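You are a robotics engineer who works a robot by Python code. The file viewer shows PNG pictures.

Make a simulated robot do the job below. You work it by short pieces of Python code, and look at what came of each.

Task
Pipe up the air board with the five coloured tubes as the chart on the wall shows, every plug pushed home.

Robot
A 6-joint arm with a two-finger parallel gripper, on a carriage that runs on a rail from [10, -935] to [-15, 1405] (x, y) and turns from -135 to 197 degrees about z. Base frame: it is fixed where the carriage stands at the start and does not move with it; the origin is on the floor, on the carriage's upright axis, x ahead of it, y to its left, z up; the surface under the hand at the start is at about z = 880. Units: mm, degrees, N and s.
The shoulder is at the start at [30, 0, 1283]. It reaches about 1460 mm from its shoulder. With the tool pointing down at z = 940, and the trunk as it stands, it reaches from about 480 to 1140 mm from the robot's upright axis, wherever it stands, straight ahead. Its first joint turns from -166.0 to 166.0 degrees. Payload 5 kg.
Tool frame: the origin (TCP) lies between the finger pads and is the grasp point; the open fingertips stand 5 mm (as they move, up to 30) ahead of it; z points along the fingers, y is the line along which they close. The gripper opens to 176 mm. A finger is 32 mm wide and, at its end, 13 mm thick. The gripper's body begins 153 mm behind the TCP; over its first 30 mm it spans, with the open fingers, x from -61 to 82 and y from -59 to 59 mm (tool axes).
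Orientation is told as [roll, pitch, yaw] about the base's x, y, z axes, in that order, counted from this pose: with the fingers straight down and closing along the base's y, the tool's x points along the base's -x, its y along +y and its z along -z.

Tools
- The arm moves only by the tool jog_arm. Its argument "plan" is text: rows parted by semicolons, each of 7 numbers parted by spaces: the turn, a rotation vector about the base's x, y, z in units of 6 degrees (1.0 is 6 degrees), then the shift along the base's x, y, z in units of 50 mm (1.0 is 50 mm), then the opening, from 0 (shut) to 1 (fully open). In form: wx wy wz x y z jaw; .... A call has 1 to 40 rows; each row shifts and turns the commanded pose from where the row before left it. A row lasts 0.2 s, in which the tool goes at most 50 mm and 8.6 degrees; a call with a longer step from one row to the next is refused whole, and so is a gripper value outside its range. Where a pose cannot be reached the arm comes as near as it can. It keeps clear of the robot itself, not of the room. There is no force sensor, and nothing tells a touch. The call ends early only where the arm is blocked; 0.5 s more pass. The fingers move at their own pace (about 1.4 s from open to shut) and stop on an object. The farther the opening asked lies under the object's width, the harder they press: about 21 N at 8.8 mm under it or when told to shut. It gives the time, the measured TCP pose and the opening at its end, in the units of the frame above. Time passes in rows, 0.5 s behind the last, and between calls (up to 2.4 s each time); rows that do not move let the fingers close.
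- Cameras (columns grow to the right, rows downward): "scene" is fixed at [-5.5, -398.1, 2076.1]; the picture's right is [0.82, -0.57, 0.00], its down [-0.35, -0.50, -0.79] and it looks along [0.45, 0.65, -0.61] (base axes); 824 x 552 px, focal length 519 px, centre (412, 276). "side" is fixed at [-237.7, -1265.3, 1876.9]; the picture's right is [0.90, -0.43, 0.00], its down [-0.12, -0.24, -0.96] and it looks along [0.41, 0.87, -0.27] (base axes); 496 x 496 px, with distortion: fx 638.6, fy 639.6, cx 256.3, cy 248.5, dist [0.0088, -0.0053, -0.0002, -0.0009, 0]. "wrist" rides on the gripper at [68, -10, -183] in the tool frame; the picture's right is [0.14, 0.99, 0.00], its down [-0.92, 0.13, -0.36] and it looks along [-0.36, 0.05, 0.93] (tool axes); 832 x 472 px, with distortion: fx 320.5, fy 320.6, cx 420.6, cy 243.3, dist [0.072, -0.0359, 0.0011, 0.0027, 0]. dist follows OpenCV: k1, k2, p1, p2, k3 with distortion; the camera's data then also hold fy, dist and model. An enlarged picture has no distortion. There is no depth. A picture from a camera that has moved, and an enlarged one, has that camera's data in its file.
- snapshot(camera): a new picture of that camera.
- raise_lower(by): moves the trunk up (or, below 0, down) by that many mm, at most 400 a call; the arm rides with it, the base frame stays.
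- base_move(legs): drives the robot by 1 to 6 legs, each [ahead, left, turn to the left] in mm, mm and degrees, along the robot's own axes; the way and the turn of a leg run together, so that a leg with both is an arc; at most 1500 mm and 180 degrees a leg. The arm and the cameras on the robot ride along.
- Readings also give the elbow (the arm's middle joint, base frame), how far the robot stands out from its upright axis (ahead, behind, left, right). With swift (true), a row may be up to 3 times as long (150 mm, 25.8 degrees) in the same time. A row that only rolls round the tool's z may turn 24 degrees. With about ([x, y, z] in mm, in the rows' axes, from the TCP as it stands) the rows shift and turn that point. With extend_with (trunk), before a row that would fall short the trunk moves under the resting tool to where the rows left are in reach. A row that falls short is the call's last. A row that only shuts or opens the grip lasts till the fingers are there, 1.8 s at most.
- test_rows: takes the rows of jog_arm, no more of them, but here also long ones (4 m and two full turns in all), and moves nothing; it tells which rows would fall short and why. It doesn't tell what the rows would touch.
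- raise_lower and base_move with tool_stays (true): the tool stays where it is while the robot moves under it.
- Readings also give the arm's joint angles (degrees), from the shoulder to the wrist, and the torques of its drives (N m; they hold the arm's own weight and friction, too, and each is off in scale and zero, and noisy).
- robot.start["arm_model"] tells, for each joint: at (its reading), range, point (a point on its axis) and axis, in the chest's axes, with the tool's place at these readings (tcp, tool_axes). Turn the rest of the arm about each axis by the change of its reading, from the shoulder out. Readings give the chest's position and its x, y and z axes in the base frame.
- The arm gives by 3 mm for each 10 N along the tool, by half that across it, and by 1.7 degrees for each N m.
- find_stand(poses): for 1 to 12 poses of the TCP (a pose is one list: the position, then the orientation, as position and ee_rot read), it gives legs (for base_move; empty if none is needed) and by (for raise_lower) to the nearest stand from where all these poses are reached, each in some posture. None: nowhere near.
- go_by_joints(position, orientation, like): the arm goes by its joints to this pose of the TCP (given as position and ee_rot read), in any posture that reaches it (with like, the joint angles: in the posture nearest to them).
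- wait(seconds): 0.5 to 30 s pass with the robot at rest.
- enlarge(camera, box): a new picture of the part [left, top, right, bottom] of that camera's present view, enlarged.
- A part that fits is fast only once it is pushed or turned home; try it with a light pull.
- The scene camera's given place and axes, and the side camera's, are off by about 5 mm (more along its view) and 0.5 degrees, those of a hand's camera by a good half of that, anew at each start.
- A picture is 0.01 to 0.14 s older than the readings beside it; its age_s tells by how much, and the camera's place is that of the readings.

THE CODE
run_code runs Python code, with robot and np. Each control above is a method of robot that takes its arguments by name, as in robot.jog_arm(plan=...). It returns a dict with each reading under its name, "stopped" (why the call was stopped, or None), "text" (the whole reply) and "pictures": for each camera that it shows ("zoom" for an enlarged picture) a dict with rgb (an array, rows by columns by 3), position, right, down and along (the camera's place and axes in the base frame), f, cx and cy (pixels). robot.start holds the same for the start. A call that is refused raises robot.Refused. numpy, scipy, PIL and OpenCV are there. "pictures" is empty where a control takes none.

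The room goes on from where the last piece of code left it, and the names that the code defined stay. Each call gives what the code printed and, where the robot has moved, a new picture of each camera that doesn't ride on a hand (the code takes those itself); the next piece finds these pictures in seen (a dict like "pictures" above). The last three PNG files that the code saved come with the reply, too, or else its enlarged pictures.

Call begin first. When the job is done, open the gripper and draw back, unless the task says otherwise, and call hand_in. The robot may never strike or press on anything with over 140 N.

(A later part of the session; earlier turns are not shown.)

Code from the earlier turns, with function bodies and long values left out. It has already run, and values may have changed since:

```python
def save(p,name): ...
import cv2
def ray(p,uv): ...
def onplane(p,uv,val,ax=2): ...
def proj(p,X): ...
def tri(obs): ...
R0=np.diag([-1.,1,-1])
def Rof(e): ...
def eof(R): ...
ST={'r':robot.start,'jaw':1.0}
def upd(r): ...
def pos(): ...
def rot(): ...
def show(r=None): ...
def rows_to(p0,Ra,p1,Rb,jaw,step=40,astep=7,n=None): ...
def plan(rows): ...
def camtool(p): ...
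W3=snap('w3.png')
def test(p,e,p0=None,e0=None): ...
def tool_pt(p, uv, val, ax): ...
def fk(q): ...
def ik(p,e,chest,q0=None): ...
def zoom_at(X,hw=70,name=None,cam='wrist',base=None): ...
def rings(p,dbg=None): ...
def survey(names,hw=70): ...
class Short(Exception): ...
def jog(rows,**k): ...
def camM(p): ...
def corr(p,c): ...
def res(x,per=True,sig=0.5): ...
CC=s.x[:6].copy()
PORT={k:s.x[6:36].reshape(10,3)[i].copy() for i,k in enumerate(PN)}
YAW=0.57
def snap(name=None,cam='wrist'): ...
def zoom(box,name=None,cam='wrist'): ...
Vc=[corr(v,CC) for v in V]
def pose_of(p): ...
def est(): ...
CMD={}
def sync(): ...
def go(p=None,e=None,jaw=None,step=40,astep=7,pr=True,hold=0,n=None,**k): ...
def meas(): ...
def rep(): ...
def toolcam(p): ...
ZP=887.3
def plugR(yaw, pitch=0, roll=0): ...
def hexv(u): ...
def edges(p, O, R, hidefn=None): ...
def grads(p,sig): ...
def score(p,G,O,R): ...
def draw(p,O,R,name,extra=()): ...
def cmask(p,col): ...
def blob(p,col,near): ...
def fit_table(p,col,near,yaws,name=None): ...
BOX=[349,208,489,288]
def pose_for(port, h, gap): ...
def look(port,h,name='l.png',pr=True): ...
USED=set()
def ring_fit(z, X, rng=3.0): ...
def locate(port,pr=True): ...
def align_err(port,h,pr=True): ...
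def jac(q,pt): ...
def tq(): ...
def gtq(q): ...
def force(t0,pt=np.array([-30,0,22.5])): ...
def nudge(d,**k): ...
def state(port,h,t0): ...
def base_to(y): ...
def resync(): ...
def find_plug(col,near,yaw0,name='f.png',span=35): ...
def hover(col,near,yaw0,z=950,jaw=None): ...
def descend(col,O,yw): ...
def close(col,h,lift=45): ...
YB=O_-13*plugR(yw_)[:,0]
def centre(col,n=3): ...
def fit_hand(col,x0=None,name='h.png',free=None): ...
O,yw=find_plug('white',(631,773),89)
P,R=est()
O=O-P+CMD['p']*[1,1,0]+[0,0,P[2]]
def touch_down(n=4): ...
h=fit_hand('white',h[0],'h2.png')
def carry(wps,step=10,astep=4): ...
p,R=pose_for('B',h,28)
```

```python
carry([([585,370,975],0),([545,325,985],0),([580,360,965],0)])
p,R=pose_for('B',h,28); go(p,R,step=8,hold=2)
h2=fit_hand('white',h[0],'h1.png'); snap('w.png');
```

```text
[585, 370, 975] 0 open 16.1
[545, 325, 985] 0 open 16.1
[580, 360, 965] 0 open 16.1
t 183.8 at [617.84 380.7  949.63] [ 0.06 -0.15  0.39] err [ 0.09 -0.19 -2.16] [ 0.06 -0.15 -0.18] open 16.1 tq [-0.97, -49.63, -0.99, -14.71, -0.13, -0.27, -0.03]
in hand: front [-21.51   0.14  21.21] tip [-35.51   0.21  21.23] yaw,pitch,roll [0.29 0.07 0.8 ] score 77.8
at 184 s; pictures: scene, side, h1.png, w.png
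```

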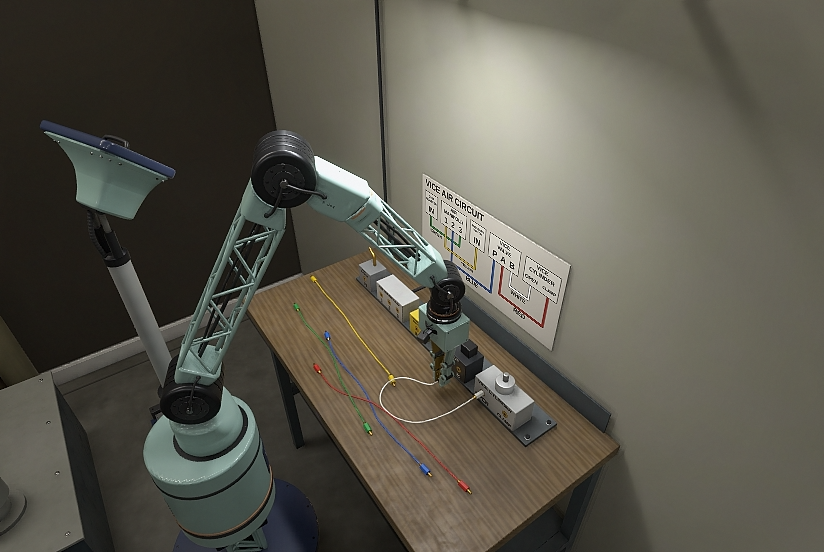

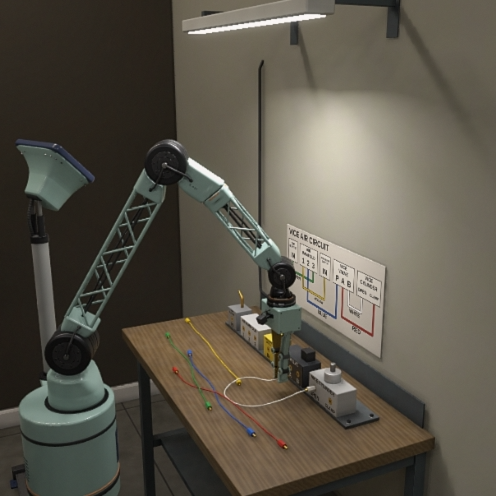

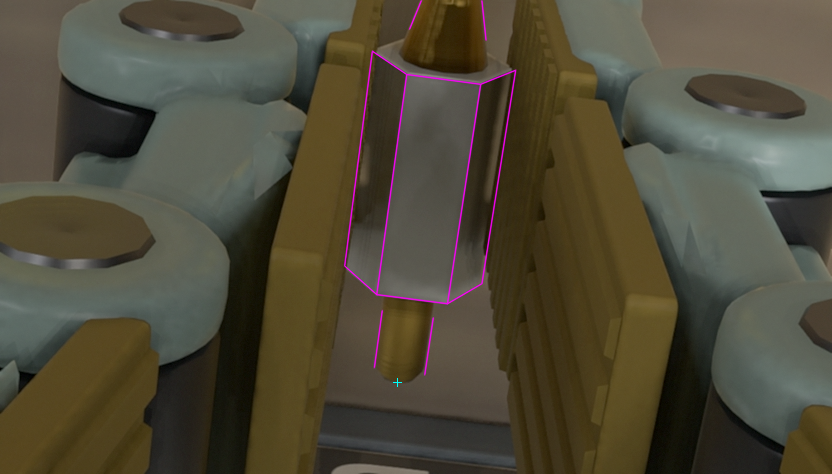

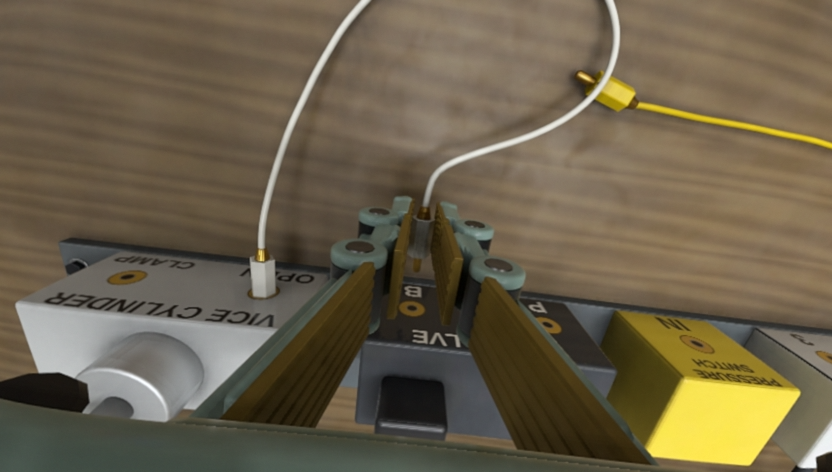

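```python
carry([([620,370,985],0),([630,300,990],-15),([630,250,990],-20)])
snap('w0.png')
carry([([630,340,985],0),([620,378,965],0)])
p,R=pose_for('B',h,24); go(p,R,step=6,hold=2)
h2=fit_hand('white',h[0],None); snap('w.png');
```

```text
[620, 370, 985] 0 open 16.1
[630, 300, 990] -15 open 16.1
[630, 250, 990] -20 open 16.1
[630, 340, 985] 0 open 15.6
[620, 378, 965] 0 open 15.6
t 193.4 at [621.8  382.47 948.78] [-0.05  0.17  0.41] err [ 0.05  1.54 -3.02] [-0.05  0.17 -0.16] open 15.6 tq [-0.51, -50.73, -0.73, -14.54, 0.05, -0.42, -0.12]
in hand: front [-21.53   0.15  21.56] tip [-35.53   0.21  21.69] yaw,pitch,roll [0.26 0.55 1.19] score 74.8
at 193 s; pictures: scene, side, w0.png, w.png
```

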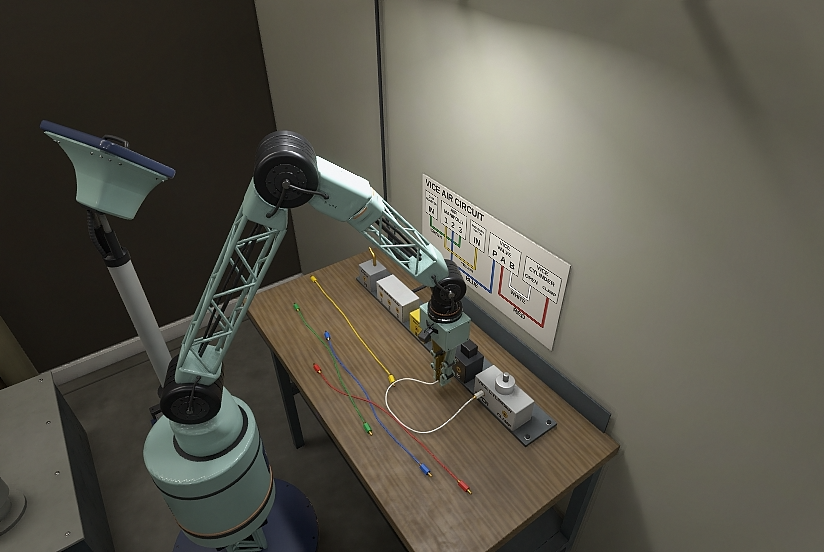

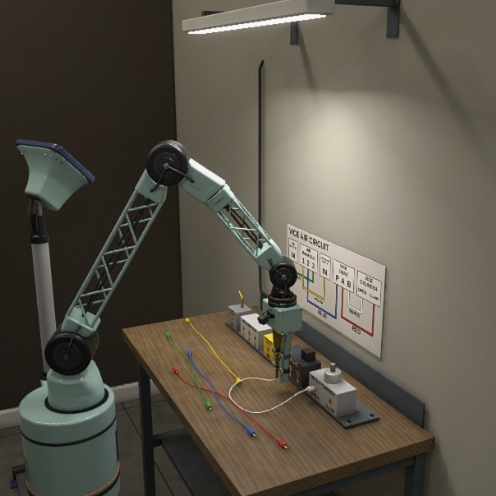

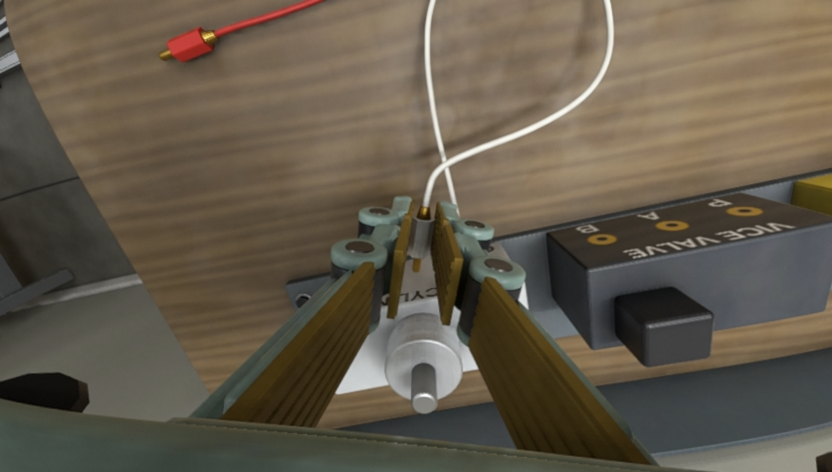

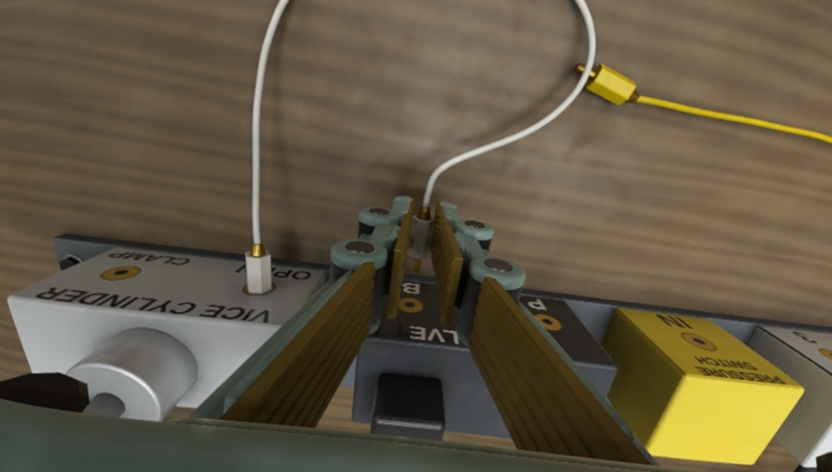

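```python
def steady(*hs):
    x=np.mean([q[0] for q in hs],0); tips=np.mean([q[1]+q[2]@[14,0,0] for q in hs],0)
    return (np.r_[tips+[14,0,0],0,0,0],tips+[14,0,0],R0.copy())
def align(port,h):
    e=align_err(port,h)
    nudge([-e[0]-9,-e[1],-e[2]],step=3,hold=2); e=align_err(port,h)
    nudge([-e[0]-5,-e[1]*.7,-e[2]*.7],hold=2); e=align_err(port,h)
    for i in range(4):
        nudge([np.clip(-e[0]-2,-1,3),-e[1]*.6,-e[2]*.6],hold=2); e=align_err(port,h,False)
        if abs(e[1])<0.7 and abs(e[2])<0.7: break
    look(port,h); return e
def push(port,h,col):
    t0=tq(); hist=[]
    for i in range(16):
        nudge([2 if not hist or hist[-1][0]<12.5 else 1.5,0,0]); e,F=state(port,h,t0); hist.append((e[0],F[0]))
        if e[0]<5 and F[0]>8: print('NOT ENTERING'); nudge([-5,0,0]); return False
        if F[0]>18.5: break
    h3=fit_hand(col,h[0],'h1.png'); P,R=locate(port,False)
    d=(plugR(YAW).T@(P+R@(h3[1]+h3[2]@[14,0,0])-PORT[port])); print('tip depth with refit',d)
    return d[0]>13.9
def release(port,jaw=27/176):
    nudge([-4,0,0]); go(jaw=jaw,hold=2,pr=False); USED.add(port)
    zoom(BOX,'r0.png')
    nudge([-3,0,0]); nudge([0,0,70],step=10)
h=steady(h,h2); print(h[1])
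e=align('B',h)
if abs(e[1])<0.9 and abs(e[2])<0.9: ok=push('B',h,'white'); print(ok)
```

```text
[-21.52   0.11  21.45]
ports used ['P', 'B', 'CLAMP'] res [ 0.1  0.2 -0.1 -0.3 -0.   0.1] vision-readings [-0.24 -0.53  0.02]
tip - port (along, left, up) [-24.23   0.99  -3.35] axis deg [-0.17 -0.17] TCP-cmd [-0.18  1.02 -3.  ]
ports used ['P', 'B', 'CLAMP'] res [-0.1  0.4  0.  -0.2  0.  -0.1] vision-readings [ 0.16  0.19 -0.01]
tip - port (along, left, up) [-9.34 -0.45  1.12] axis deg [-0.16 -0.05] TCP-cmd [-0.57  0.54 -1.97]
ports used ['P', 'CLAMP'] res [ 0.  -0.4  0.   0.3] vision-readings [-0.35  0.18 -0.53]
tip - port (along, left, up) [-5.43 -0.56  0.5 ] axis deg [-0.18 -0.19] TCP-cmd [-0.94  0.11 -1.71]
tip - port (along, left, up) [-2.11  0.38  0.32] axis deg [-0.17 -0.04] TCP-cmd [-0.69  0.73 -1.69]
tip [-0.2   0.31 -0.74] F [-0.   0.3  0.1] P-cmd [-0.75  0.65 -2.7 ] e [-0.04  0.12  0.42] open 15.6
tip [ 1.43  0.76 -0.93] F [ 0.2 -0.3 -0.2] P-cmd [-1.13  1.15 -2.91] e [-0.12  0.08  0.37] open 15.6
tip [ 3.15  0.27 -1.14] F [0.6 1.3 0.2] P-cmd [-1.41  0.59 -3.12] e [0.02 0.08 0.4 ] open 15.6
tip [ 4.62  0.11 -1.14] F [2.  0.5 2. ] P-cmd [-1.8   0.42 -2.9 ] e [0.04 0.43 0.4 ] open 15.6
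tip [ 7.03  0.33 -1.25] F [2.8 2.7 3.5] P-cmd [-1.4   0.81 -3.02] e [-0.15  0.42  0.25] open 15.6
tip [ 8.09  0.23 -1.21] F [3.3 0.9 3.5] P-cmd [-2.3   0.58 -2.93] e [-0.04  0.5   0.37] open 15.6
tip [ 9.06  0.25 -1.22] F [6.2 3.3 3.2] P-cmd [-3.35  0.69 -2.95] e [-0.1   0.48  0.24] open 15.6
tip [10.26  0.2  -1.24] F [10.7  1.9 -0.7] P-cmd [-4.06  0.56 -2.85] e [-0.04  0.69  0.34] open 15.6
tip [12.63  0.19 -1.25] F [9.1 2.4 4. ] P-cmd [-3.68  0.57 -2.84] e [-0.05  0.71  0.32] open 15.6
tip [14.21  0.26 -1.32] F [8.6 1.4 7.4] P-cmd [-3.57  0.61 -2.85] e [-0.05  0.81  0.36] open 15.6
tip [14.61  0.08 -1.09] F [13.4 -0.5  4.6] P-cmd [-4.69  0.26 -2.65] e [0.13 0.77 0.5 ] open 15.6
tip [14.68  0.08 -1.19] F [16.6  1.6  3. ] P-cmd [-6.07  0.34 -2.68] e [0.07 0.89 0.4 ] open 15.6
tip [14.86  0.18 -1.35] F [21.6  2.5  3.4] P-cmd [-7.32  0.48 -2.72] e [0.04 1.08 0.33] open 15.6
in hand: front [-21.51   0.13  21.63] tip [-35.51   0.2   21.58] yaw,pitch,roll [ 0.3 -0.2  0.5] score 72.0
tip depth with refit [14.84  0.27 -1.48]
True
at 206 s; pictures: scene, side, l.png, h1.png
```

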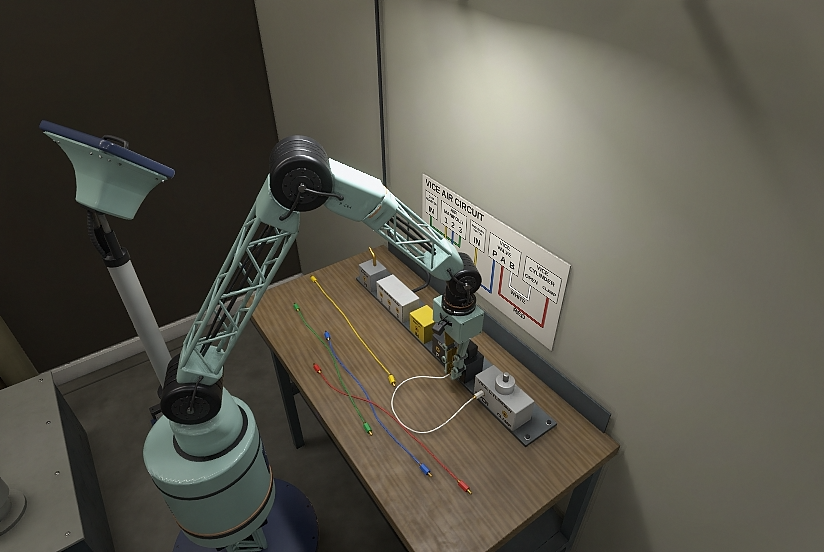

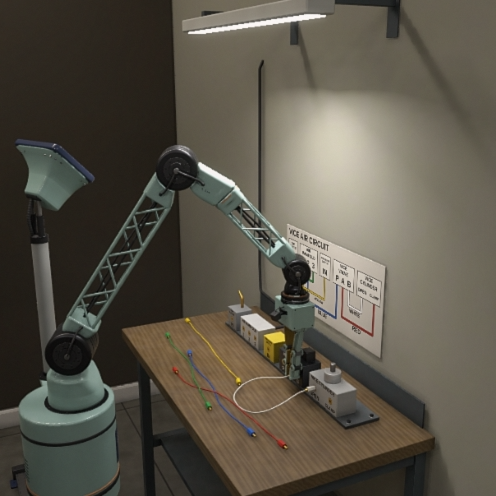

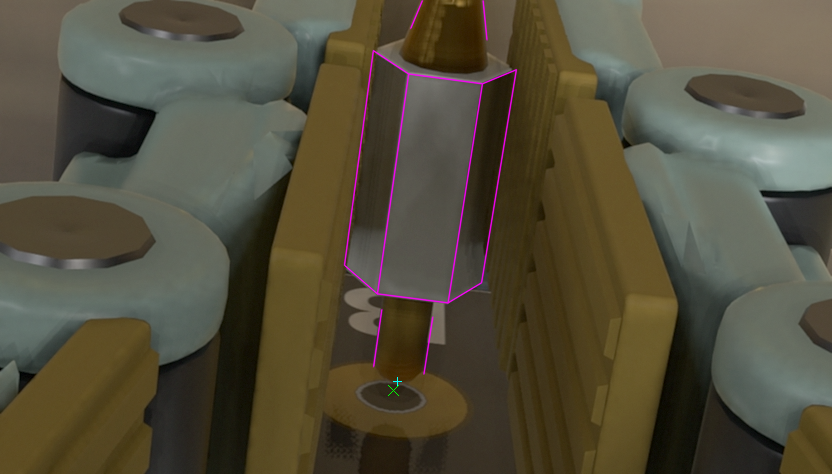

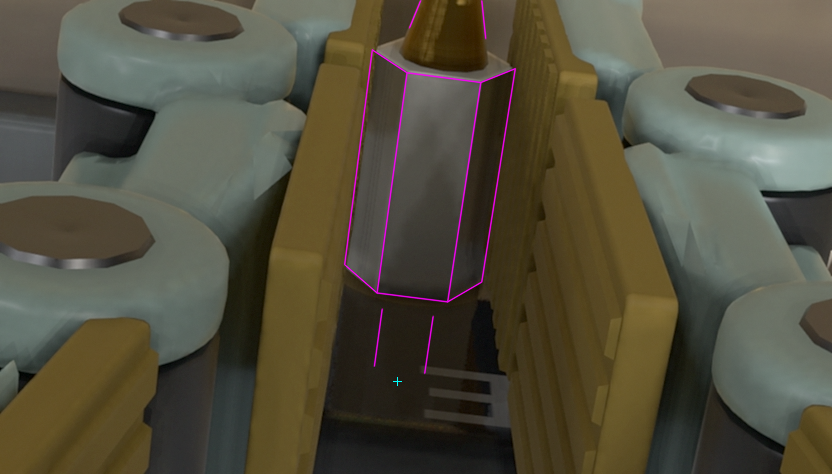

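```python
release('B')
go([560,470,1030],[0,0,-60],jaw=30/176,step=20,hold=1)
w=snap('w.png')
c=blob(w,'yellow',np.array([530,515,ZP])) if False else None
print(onplane(seen['scene'],(393,379),ZP)-[16,-2,0])
O,yw=find_plug('yellow',(528,513),-110,span=30)
```

```text
t 212.3 at [ 558.54  471.52 1028.2 ] [ -0.    -0.41 -60.25] err [-1.46  1.52 -1.8 ] [-0.36 -0.2  -0.25] open 29.5 tq [-1.35, -37.97, 0.01, -16.28, 0.05, -0.41, -0.02]
[524.56 490.28 887.3 ]
yellow front [515.87 480.18 887.3 ] yaw -106.6 roll -2.4
at 212 s; pictures: scene, side, r0.png, w.png, f.png
```

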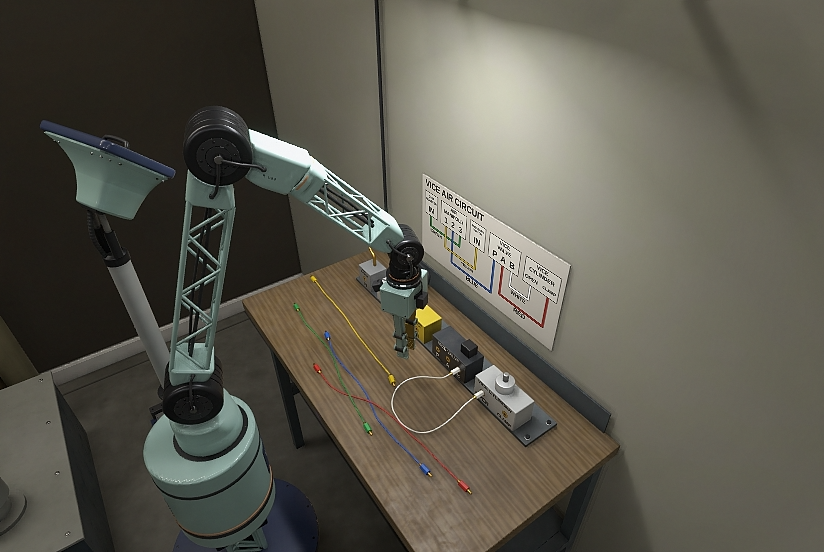

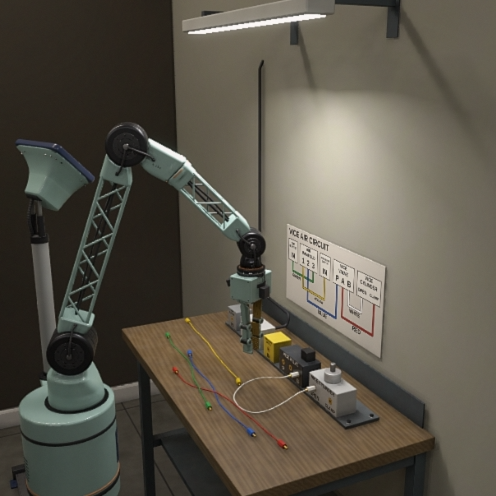

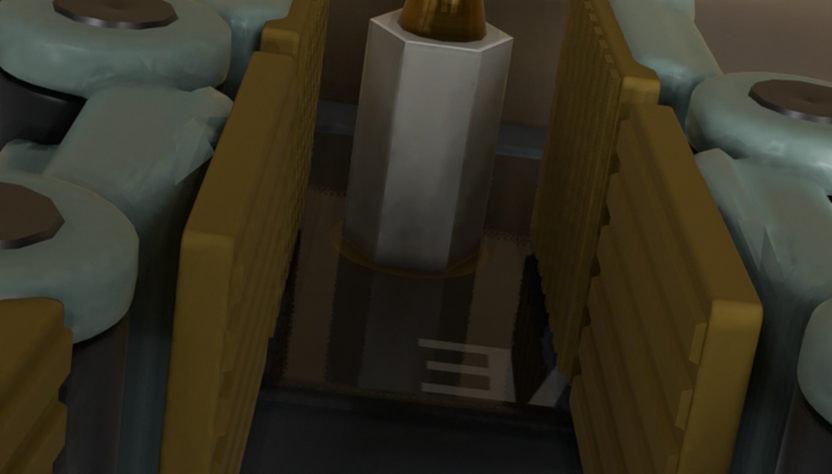

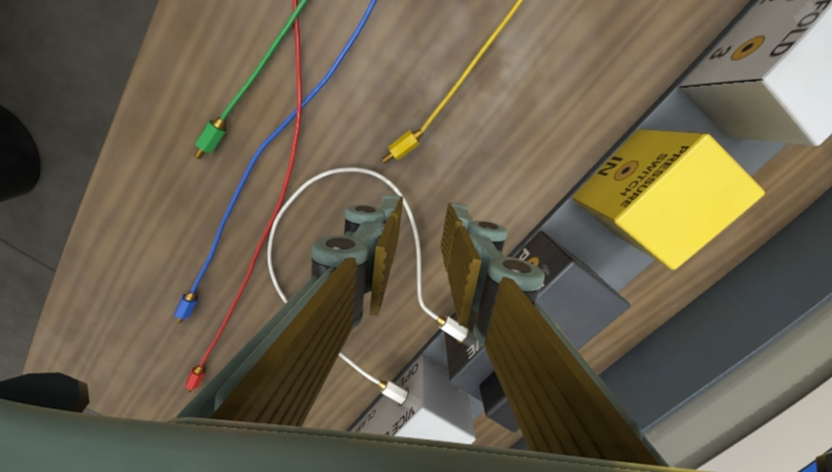

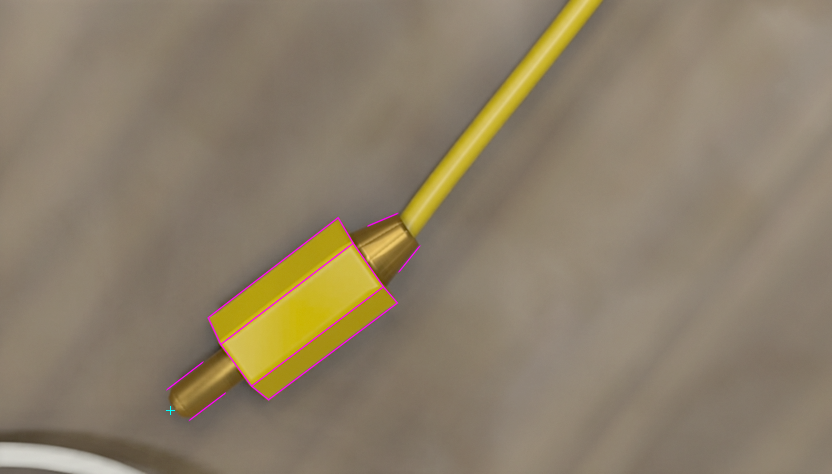

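```python
JO=30/176
def grab(col,O,yw,lift=20):
    h=descend(col,O,yw); touch_down(3)
    h0=fit_hand(col,[h[0][0],h[0][1],21.3,0,0,0],'h0.png')
    h=close(col,(np.r_[h0[0][:2],21.2,0,0,0],),lift=lift)
    return h0,h
C=O-13*plugR(yw)[:,0]
O,yw=hover('yellow',C,yw)
h0,h=grab('yellow',O,yw)
```

```text
t 216.1 at [521.9  502.49 948.25] [   0.14   -0.22 -106.34] err [-0.25  1.22 -1.75] [-0.25 -0.07  0.22] open 29.5 tq [-1.47, -38.39, -0.87, -12.72, -0.07, -0.39, -0.05]
Traceback (most recent call last):
  File "code30", line 26, in hover
    O,yw=find_plug(col,near,yaw0)
         ~~~~~~~~~^^^^^^^^^^^^^^^
  File "code30", line 16, in find_plug
    O,yw,rl=fit_table(z,col,near,np.arange(yaw0-span,yaw0+span+1,2.5),name); print(col,'front',O,'yaw %.1f roll %.1f'%(yw,rl)); return O,yw
            ~~~~~~~~~^^^^^^^^^^^^^^^^^^^^^^^^^^^^^^^^^^^^^^^^^^^^^^^^^^^^^^
  File "code20", line 56, in fit_table
    C=onplane(p,blob(p,col,np.array(near,float)),ZP)
                ~~~~^^^^^^^^^^^^^^^^^^^^^^^^^^^^
  File "code20", line 54, in blob
    i=1+np.argmin(np.linalg.norm(ce[1:]-c,axis=1)); return ce[i]
        ~~~~~~~~~^^^^^^^^^^^^^^^^^^^^^^^^^^^^^^^^^
ValueError: attempt to get argmin of an empty sequence
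at 216 s; pictures: scene, side, 760_zoom.png
```

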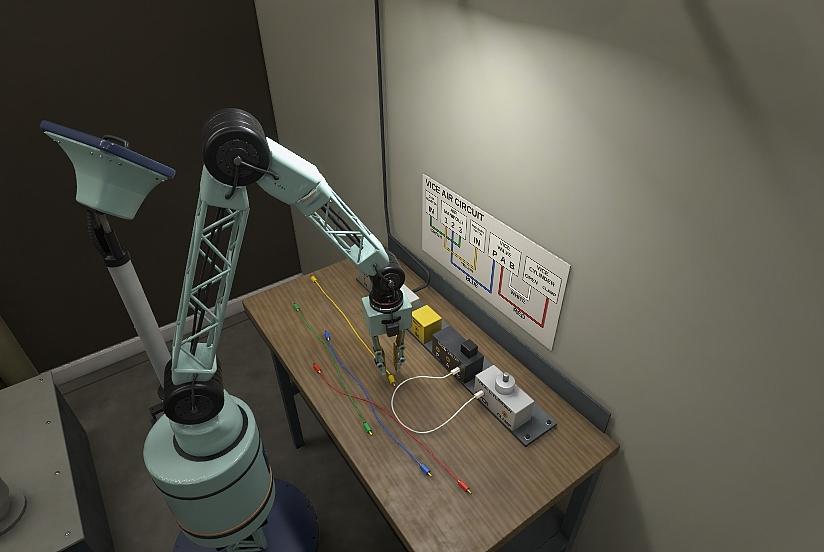

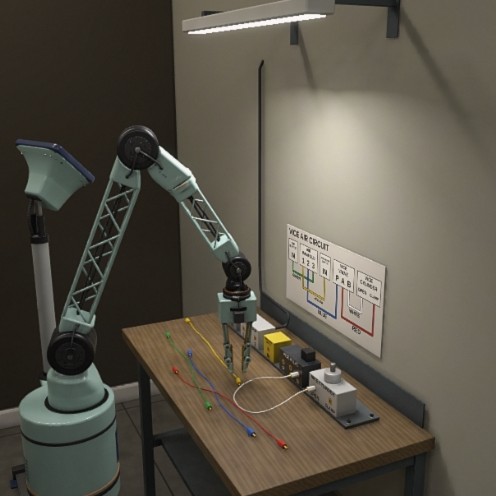

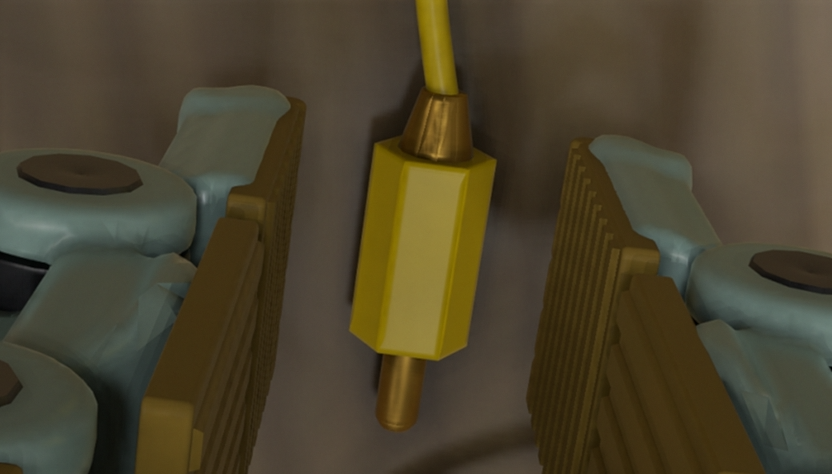

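```python
def cmask(p,col):
    hsv=cv2.cvtColor(cv2.GaussianBlur(np.asarray(p['rgb']).astype(np.uint8),(0,0),1.2),cv2.COLOR_RGB2HSV).astype(int); h,s_,v=hsv[...,0],hsv[...,1],hsv[...,2]
    return {'white':(s_<32)&(v>80),'yellow':(h>=23)&(h<34)&(s_>100)&(v>70),'blue':(h>100)&(h<125)&(s_>60),'red':((h<6)|(h>170))&(s_>80),'green':(h>50)&(h<76)&(s_>80)}[col].astype(np.uint8)
O,yw=hover('yellow',C,-106.6)
h0,h=grab('yellow',O,yw)
```

```text
t 216.8 at [521.79 502.48 948.26] [   0.16   -0.22 -106.34] err [-0.36  1.21 -1.74] [-0.26 -0.09  0.26] open 29.5 tq [-1.16, -38.58, -0.98, -12.68, 0.17, -0.28, -0.15]
yellow front [516.19 479.15 887.3 ] yaw -106.4 roll -3.9
t 219.6 at [521.9  501.57 909.33] [   0.13   -0.16 -106.44] err [-1.78  1.89 -1.3 ] [-0.19 -0.08 -0.04] open 29.1 tq [-0.93, -39.97, -0.82, -10.25, 0.07, -0.08, -0.14]
in hand: front [-22.5    0.7   21.54] tip [-36.5    0.72  21.37] yaw,pitch,roll [ 0.1  -0.67 -4.11] score 92.9
t 219.6 at [521.9  501.57 909.33] [   0.13   -0.16 -106.44] err [-1.78  1.89 -1.3 ] [-0.19 -0.08 -0.04] open 29.1 tq [-0.93, -39.97, -0.82, -10.25, 0.07, -0.08, -0.14]
z 909.3 F [ 1.6  1.8 -2.3] 29.1
z 909.3 F [ 0.8  0.  -3.5] 29.1
in hand: front [-22.84   0.49  21.49] tip [-36.83   0.47  21.65] yaw,pitch,roll [-0.08  0.66 -4.37] score 93.2
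t 223.1 at [523.07 501.62 928.04] [  -0.04    0.07 -106.27] err [-0.61  1.95 -1.18] [0.08 0.02 0.12] open 16.0 tq [-1.64, -40.65, -0.67, -11.92, -0.11, -0.36, -0.13]
in hand: front [-23.09  -0.15  21.21] tip [-37.09  -0.09  21.07] yaw,pitch,roll [ 0.26 -0.57 -5.87] score 77.8
at 223 s; pictures: scene, side, f.png, h0.png, h1.png
```

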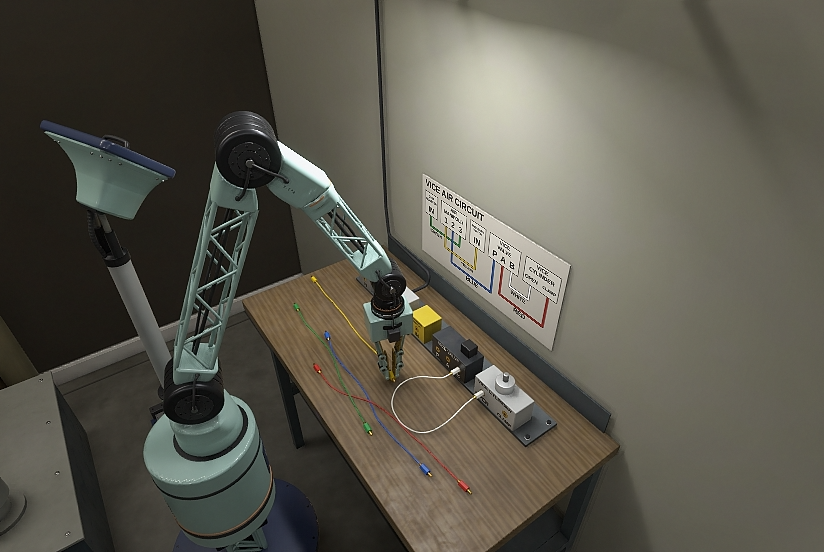

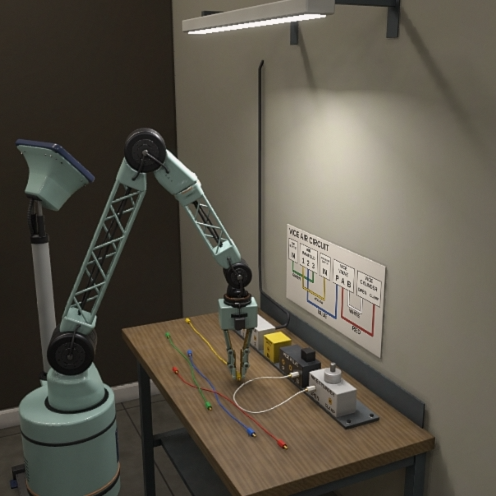

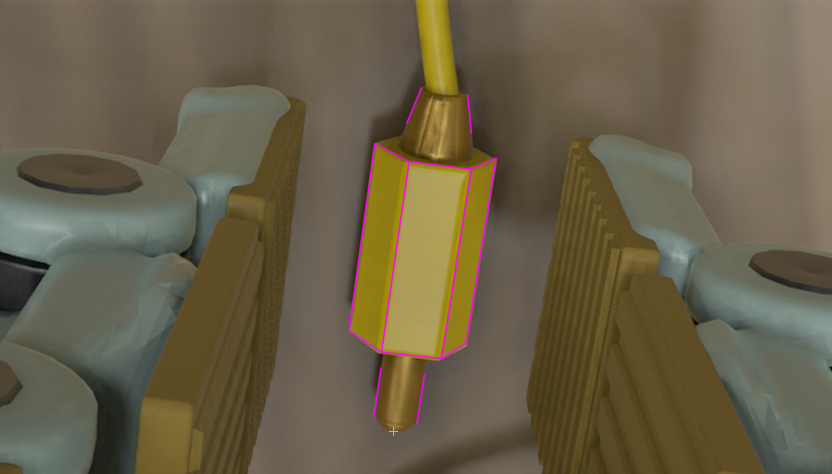

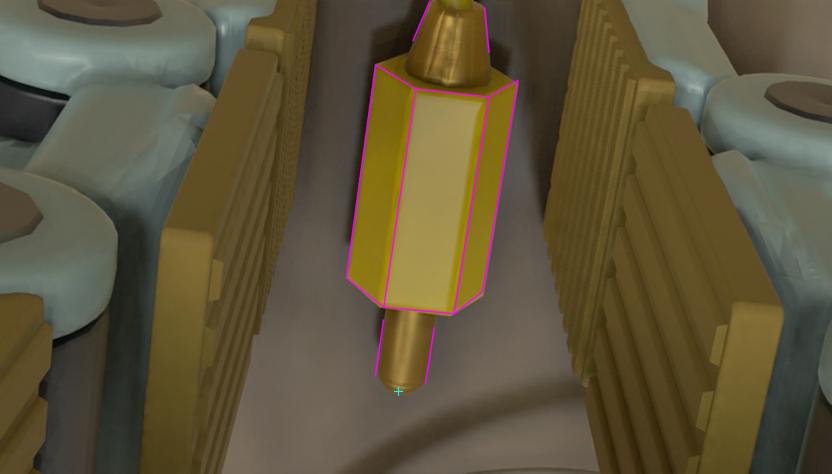

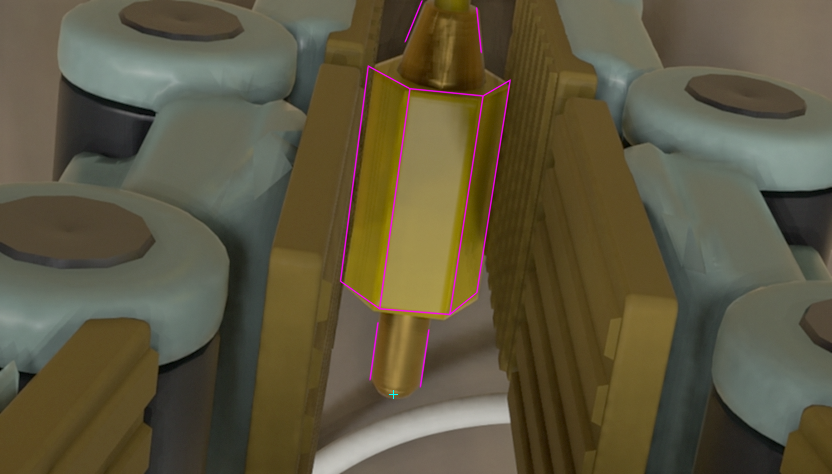

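```python
def align(port,h,bias=0.4):
    e=align_err(port,h)
    nudge([-e[0]-9,-e[1],-(e[2]-bias)*0.8],step=3,hold=2); e=align_err(port,h)
    nudge([-e[0]-5,-e[1]*.7,-(e[2]-bias)*.7],hold=2); e=align_err(port,h,False)
    for i in range(4):
        nudge([np.clip(-e[0]-2,-1,3),-e[1]*.6,-(e[2]-bias)*.6],hold=2); e=align_err(port,h,False)
        if abs(e[1])<0.7 and abs(e[2]-bias)<0.7: break
    look(port,h); return e-[0,0,bias]
def plug_in(port,col,h):
    p,R=pose_for(port,h,24); go(p,R,step=7,astep=4,hold=2)
    h2=fit_hand(col,np.r_[h[0][:3],0,0,0],None)
    if np.linalg.norm(h2[1]-h[1])>1.3: print('PLUG MOVED IN HAND'); fit_hand(col,h2[0],'h1.png'); return h2,False
    h=steady(h,h2); e=align(port,h); ok=False
    if abs(e[1])<0.9 and abs(e[2])<0.9: ok=push(port,h,col)
    print('ok',ok); return h,ok
carry([([524,505,965],-100),([565,535,970],-45),([600,580,960],0)])
h,ok=plug_in('PS','yellow',h)
```

```text
[524, 505, 965] -100 open 16.0
[565, 535, 970] -45 open 16.0
[600, 580, 960] 0 open 16.0
t 231.8 at [615.34 591.3  949.45] [ 0.08 -0.06  0.73] err [-2.81  0.16 -1.97] [ 0.08 -0.06  0.16] open 16.0 tq [-1.27, -45.27, -0.43, -13.75, 0.05, -0.35, 0.0]
in hand: front [-23.34   0.03  21.45] tip [-37.34  -0.03  21.65] yaw,pitch,roll [-0.27  0.82  1.39] score 72.8
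ports used ['M1', 'M2', 'M3', 'P', 'A'] res [-0.4  0.1  0.2  0.1  0.5  0.1  0.3 -0.1 -0.4 -0.1] vision-readings [0.09 0.34 1.06]
tip - port (along, left, up) [-26.57   0.64  -1.15] axis deg [0.07 0.08] TCP-cmd [-2.73  0.5  -0.91]
ports used ['M1', 'M2', 'M3', 'P', 'A'] res [-0.5 -0.2  0.1  0.1  0.3  0.1  0.3  0.1 -0.3 -0. ] vision-readings [ 0.74 -0.28 -0.04]
tip - port (along, left, up) [-7.78  0.    0.23] axis deg [0.11 0.14] TCP-cmd [-1.53  0.5  -0.82]
tip - port (along, left, up) [-5.63  0.37  0.31] axis deg [0.14 0.13] TCP-cmd [-2.16  0.84 -0.85]
tip - port (along, left, up) [-3.31  0.06  0.44] axis deg [0.1  0.09] TCP-cmd [-2.82  0.79 -0.74]
tip [-0.86 -0.39  0.26] F [-0.4  0.2  0.2] P-cmd [-2.34  0.34 -0.87] e [ 0.05 -0.    0.68] open 16.0
tip [-0.03 -1.11  0.21] F [-0.3  0.4 -0.2] P-cmd [-3.55 -0.41 -1.01] e [ 0.09 -0.13  0.67] open 16.0
tip [ 1.9  -0.53  0.67] F [2.  0.4 0.4] P-cmd [-3.52  0.19 -0.36] e [0.06 0.16 0.67] open 16.0
tip [ 4.37 -0.05 -0.39] F [ 2.3 -2.4  2.7] P-cmd [-3.07  0.55 -1.45] e [0.14 0.1  0.8 ] open 15.5
tip [ 5.36  0.   -0.36] F [ 3.3 -1.2  3.1] P-cmd [-4.03  0.62 -1.33] e [0.11 0.23 0.78] open 15.5
tip [ 7.93  0.06 -0.43] F [ 4.  -1.5  0.9] P-cmd [-3.49  0.68 -1.45] e [0.13 0.17 0.78] open 15.5
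tip [ 8.87 -0.03 -0.43] F [ 6.7 -2.9  3. ] P-cmd [-4.45  0.51 -1.28] e [0.19 0.42 0.85] open 15.5
tip [10.02 -0.02 -0.45] F [10.7 -0.6  3.5] P-cmd [-5.25  0.63 -1.22] e [0.1  0.56 0.72] open 15.5
tip [13.59  0.1  -0.45] F [8.1 0.5 4.7] P-cmd [-3.7   0.89 -1.24] e [-0.    0.52  0.59] open 15.5
tip [14.24 -0.04 -0.5 ] F [9.8 0.5 5.3] P-cmd [-4.55  0.68 -1.3 ] e [0.09 0.51 0.64] open 15.5
tip [14.27 -0.04 -0.53] F [12.   0.4  3.8] P-cmd [-6.03  0.65 -1.34] e [0.09 0.48 0.65] open 15.5
tip [14.29  0.04 -0.56] F [16.5  3.2  2.8] P-cmd [-7.4   0.84 -1.18] e [-0.04  0.78  0.54] open 15.5
tip [14.34  0.02 -0.6 ] F [18.7  3.7  2.7] P-cmd [-8.8   0.77 -1.14] e [-0.01  0.91  0.57] open 16.3
in hand: front [-23.29   0.05  21.19] tip [-37.29   0.03  21.36] yaw,pitch,roll [-0.07  0.69  1.95] score 69.1
tip depth with refit [14.41  0.12 -0.61]
ok True
at 244 s; pictures: scene, side, l.png, h1.png
```

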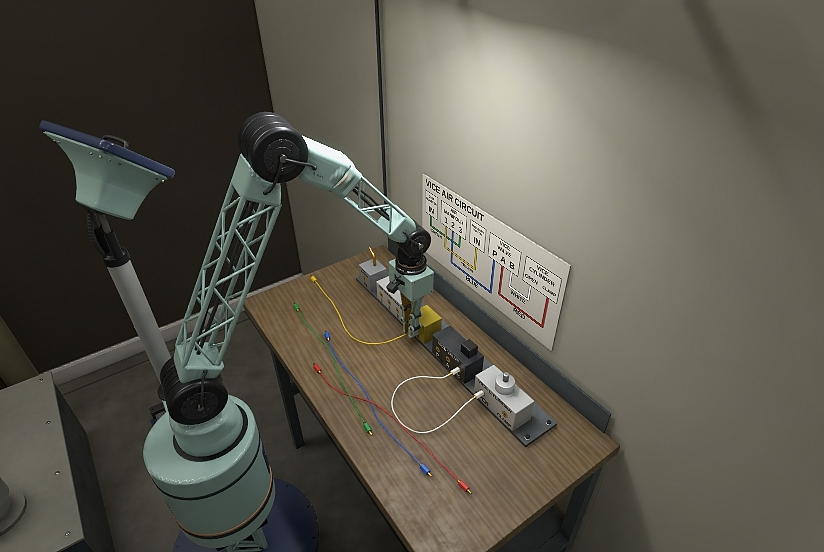

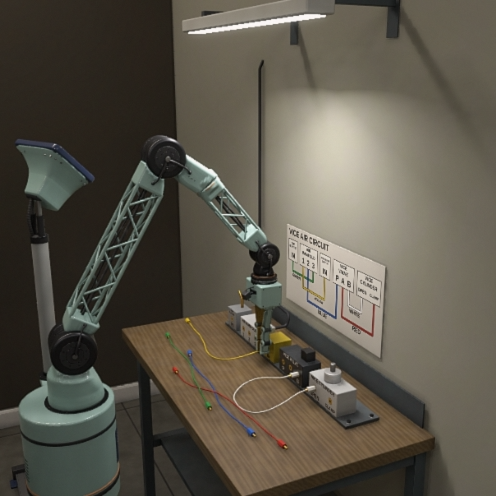

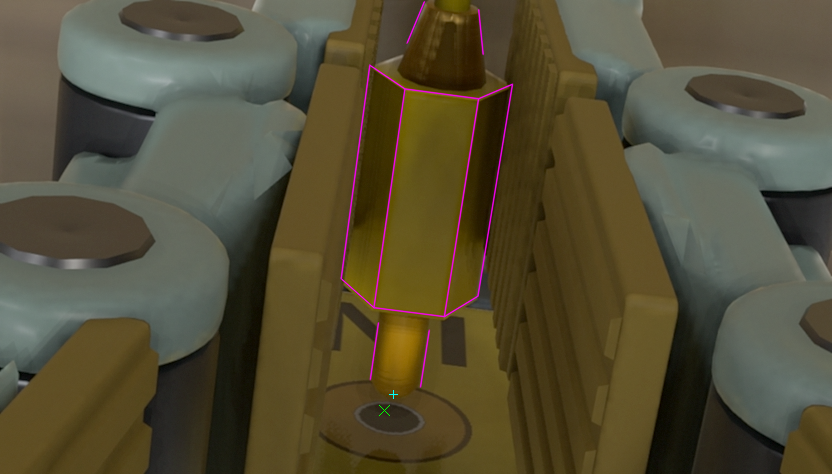

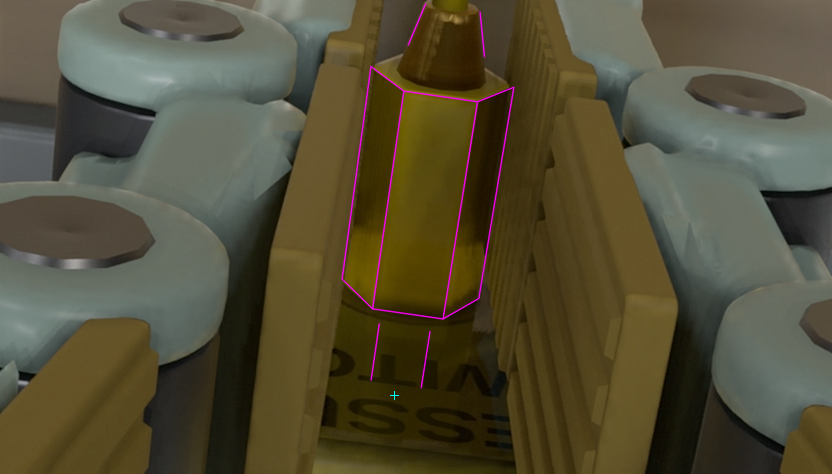

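```python
release('PS')
go([580,620,1040],[0,0,40],step=20,pr=False)
base_to(930)
go([545,1060,1030],[0,0,90],jaw=JO,step=20,pr=False)
O,yw=find_plug('yellow',YB,95,span=40); C=O-13*plugR(yw)[:,0]
O,yw=hover('yellow',C,yw)
h0,h=grab('yellow',O,yw)
```

```text
base [-10.3, 919.3, -0.6]
yellow front [ 545.73 1079.88  887.3 ] yaw 87.9 roll -1.3
t 260.8 at [ 546.35 1058.68  949.14] [ 0.04 -0.03 88.12] err [ 1.44  0.79 -0.86] [0.03 0.03 0.26] open 29.7 tq [-0.97, -41.2, -1.13, -13.16, -0.01, -0.23, -0.14]
yellow front [ 545.7  1079.33  887.3 ] yaw 87.8 roll 2.0
t 263.7 at [ 543.27 1056.28  911.04] [ 0.01  0.01 87.98] err [ 0.55 -0.45  0.63] [-0.01  0.01  0.21] open 29.7 tq [-1.54, -43.19, -0.97, -11.11, -0.05, -0.41, -0.12]
in hand: front [-21.53  -1.53  22.41] tip [-35.53  -1.4   22.49] yaw,pitch,roll [0.53 0.32 3.41] score 80.3
in hand: front [-23.26  -0.03  21.85] tip [-37.26  -0.22  21.88] yaw,pitch,roll [-0.81  0.13 -3.36] score 89.0
in hand: front [-22.04  -0.51  22.73] tip [-36.04  -0.45  22.83] yaw,pitch,roll [0.23 0.4  2.87] score 87.1
t 265.7 at [ 543.82 1057.68  908.74] [ 0.09  0.05 87.74] err [-0.47  0.21 -0.02] [-0.05  0.09  0.25] open 29.7 tq [-0.71, -42.39, -0.48, -11.58, -0.01, -0.37, -0.13]
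z 908.3 F [-0.4  0.2 -1.1] 29.7
z 909.1 F [-0.6  3.3 -6.8] 29.7
in hand: front [-22.75  -0.42  21.73] tip [-36.75  -0.45  21.6 ] yaw,pitch,roll [-0.09 -0.51 -3.8 ] score 88.6
t 269.1 at [ 544.61 1057.45  926.53] [-0.01  0.03 87.7 ] err [ 0.32 -0.02 -0.83] [-0.03 -0.01  0.21] open 15.8 tq [-1.09, -42.55, -0.66, -11.76, 0.1, -0.42, -0.15]
in hand: front [-22.88  -0.02  21.7 ] tip [-36.88   0.06  21.84] yaw,pitch,roll [0.32 0.58 1.73] score 77.0
at 269 s; pictures: scene, side, f.png, h0.png, h1.png
```

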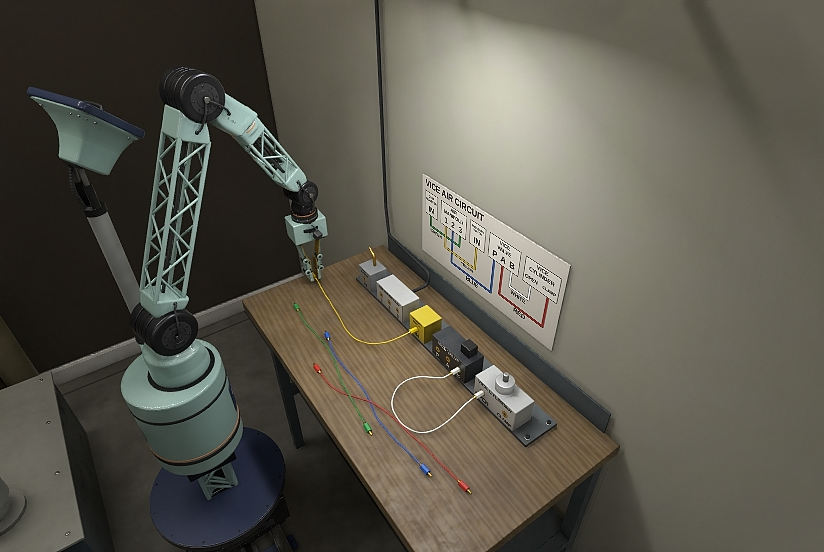

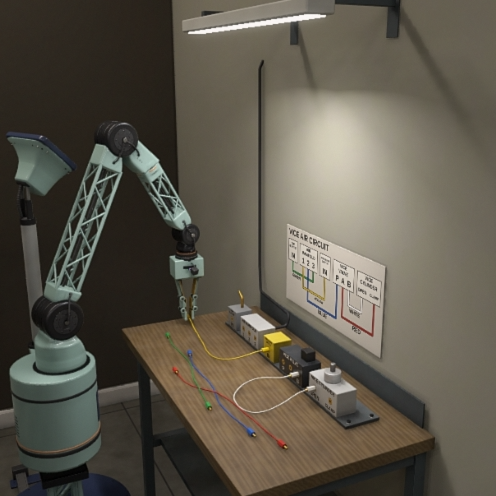

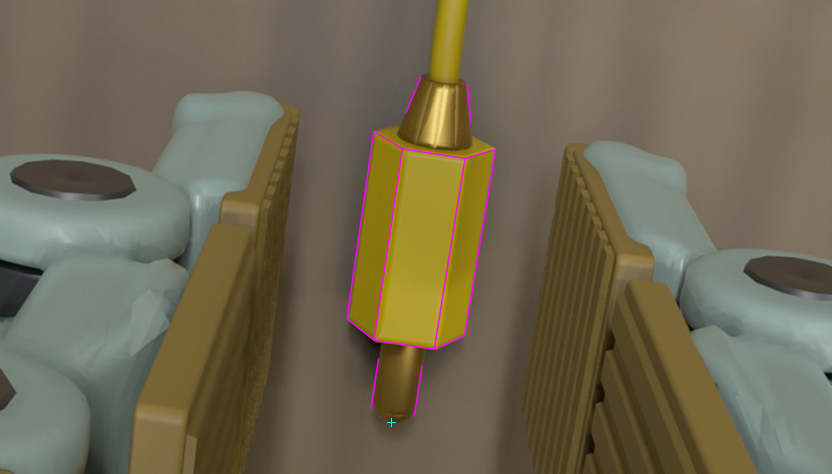

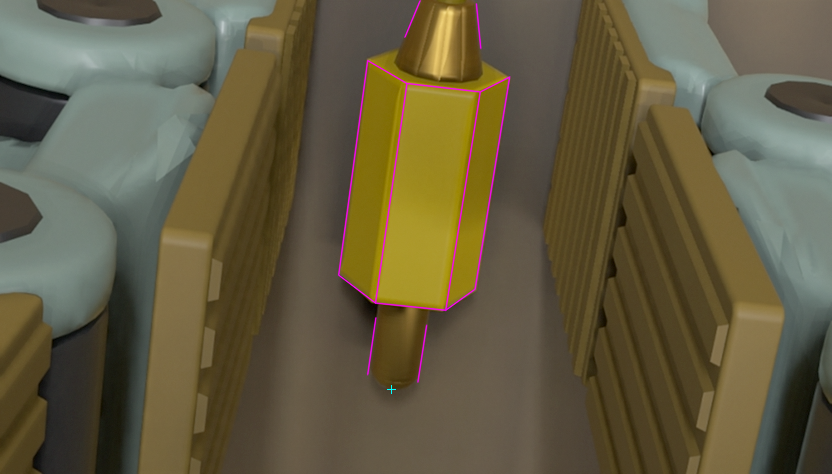

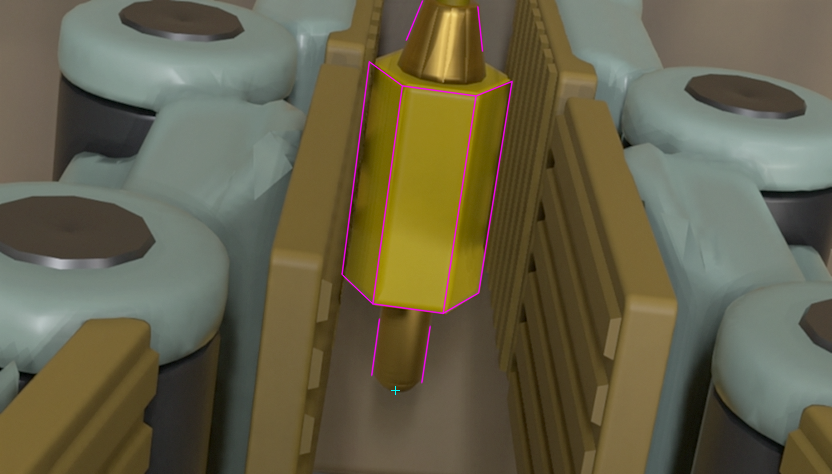

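```python
print('nozzle tip',tri([(Vc[5],(597,327)),(corr(W3,CC),(686,327))]),'bend',tri([(Vc[5],(557,303)),(corr(W3,CC),(655,317))]))
carry([([560,1045,965],75),([600,990,985],35),([610,900,1000],5),([612,815,975],0)])
p,R=pose_for('M1',h,24); go(p,R,step=7,hold=2)
snap('w.png');
```

```text
nozzle tip (array([ 719.31,  941.64, 1030.76]), [1.2454880802281063, 1.2454880802282495]) bend (array([ 722.14,  913.69, 1008.57]), [1.3064997882770337, 1.3064997882769165])
[560, 1045, 965] 75 open 15.8
[600, 990, 985] 35 open 15.8
[610, 900, 1000] 5 open 15.8
[612, 815, 975] 0 open 15.8
t 279.0 at [615.36 800.58 951.58] [-0.32  0.04  0.35] err [-1.18 -1.28 -0.14] [-0.32  0.04 -0.22] open 15.8 tq [-1.47, -46.21, -0.65, -14.06, -0.06, -0.39, -0.18]
at 279 s; pictures: scene, side, w.png
```

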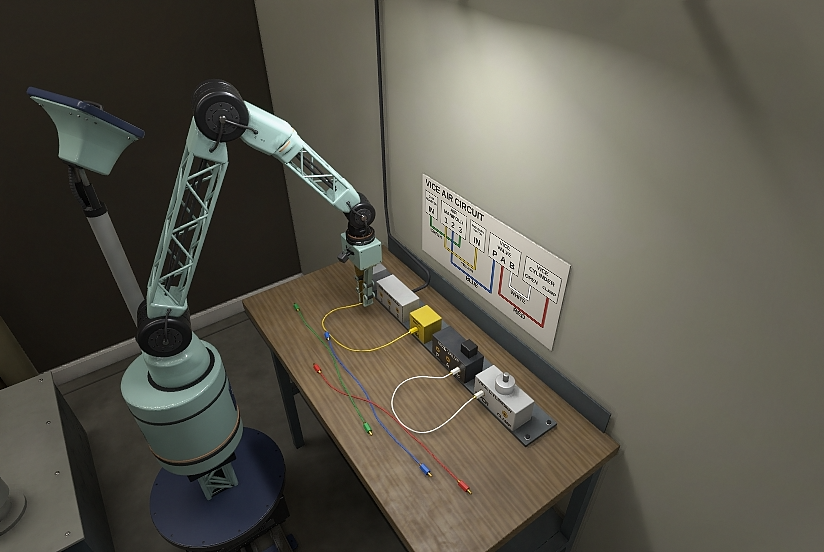

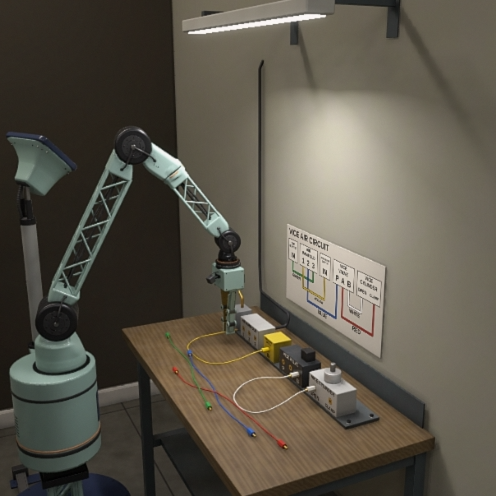

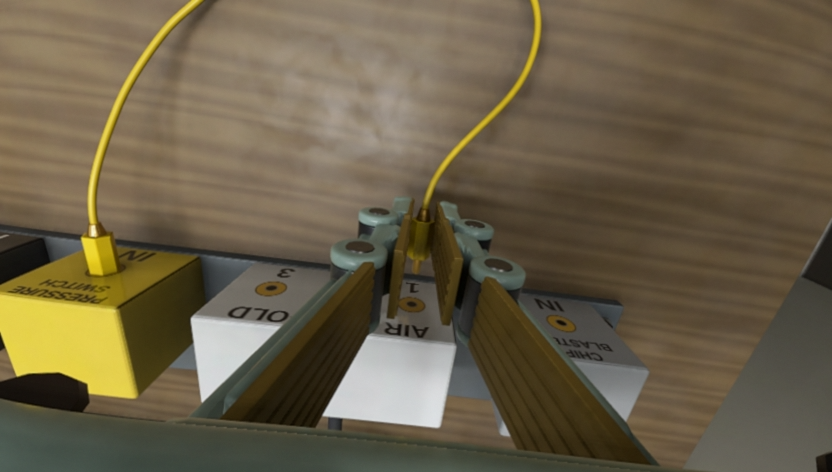

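```python
zoom([280,280,400,370],'z1.png','scene'); zoom([160,305,260,405],'z2.png','side');
```

```text
at 279 s; pictures: z1.png, z2.png
```

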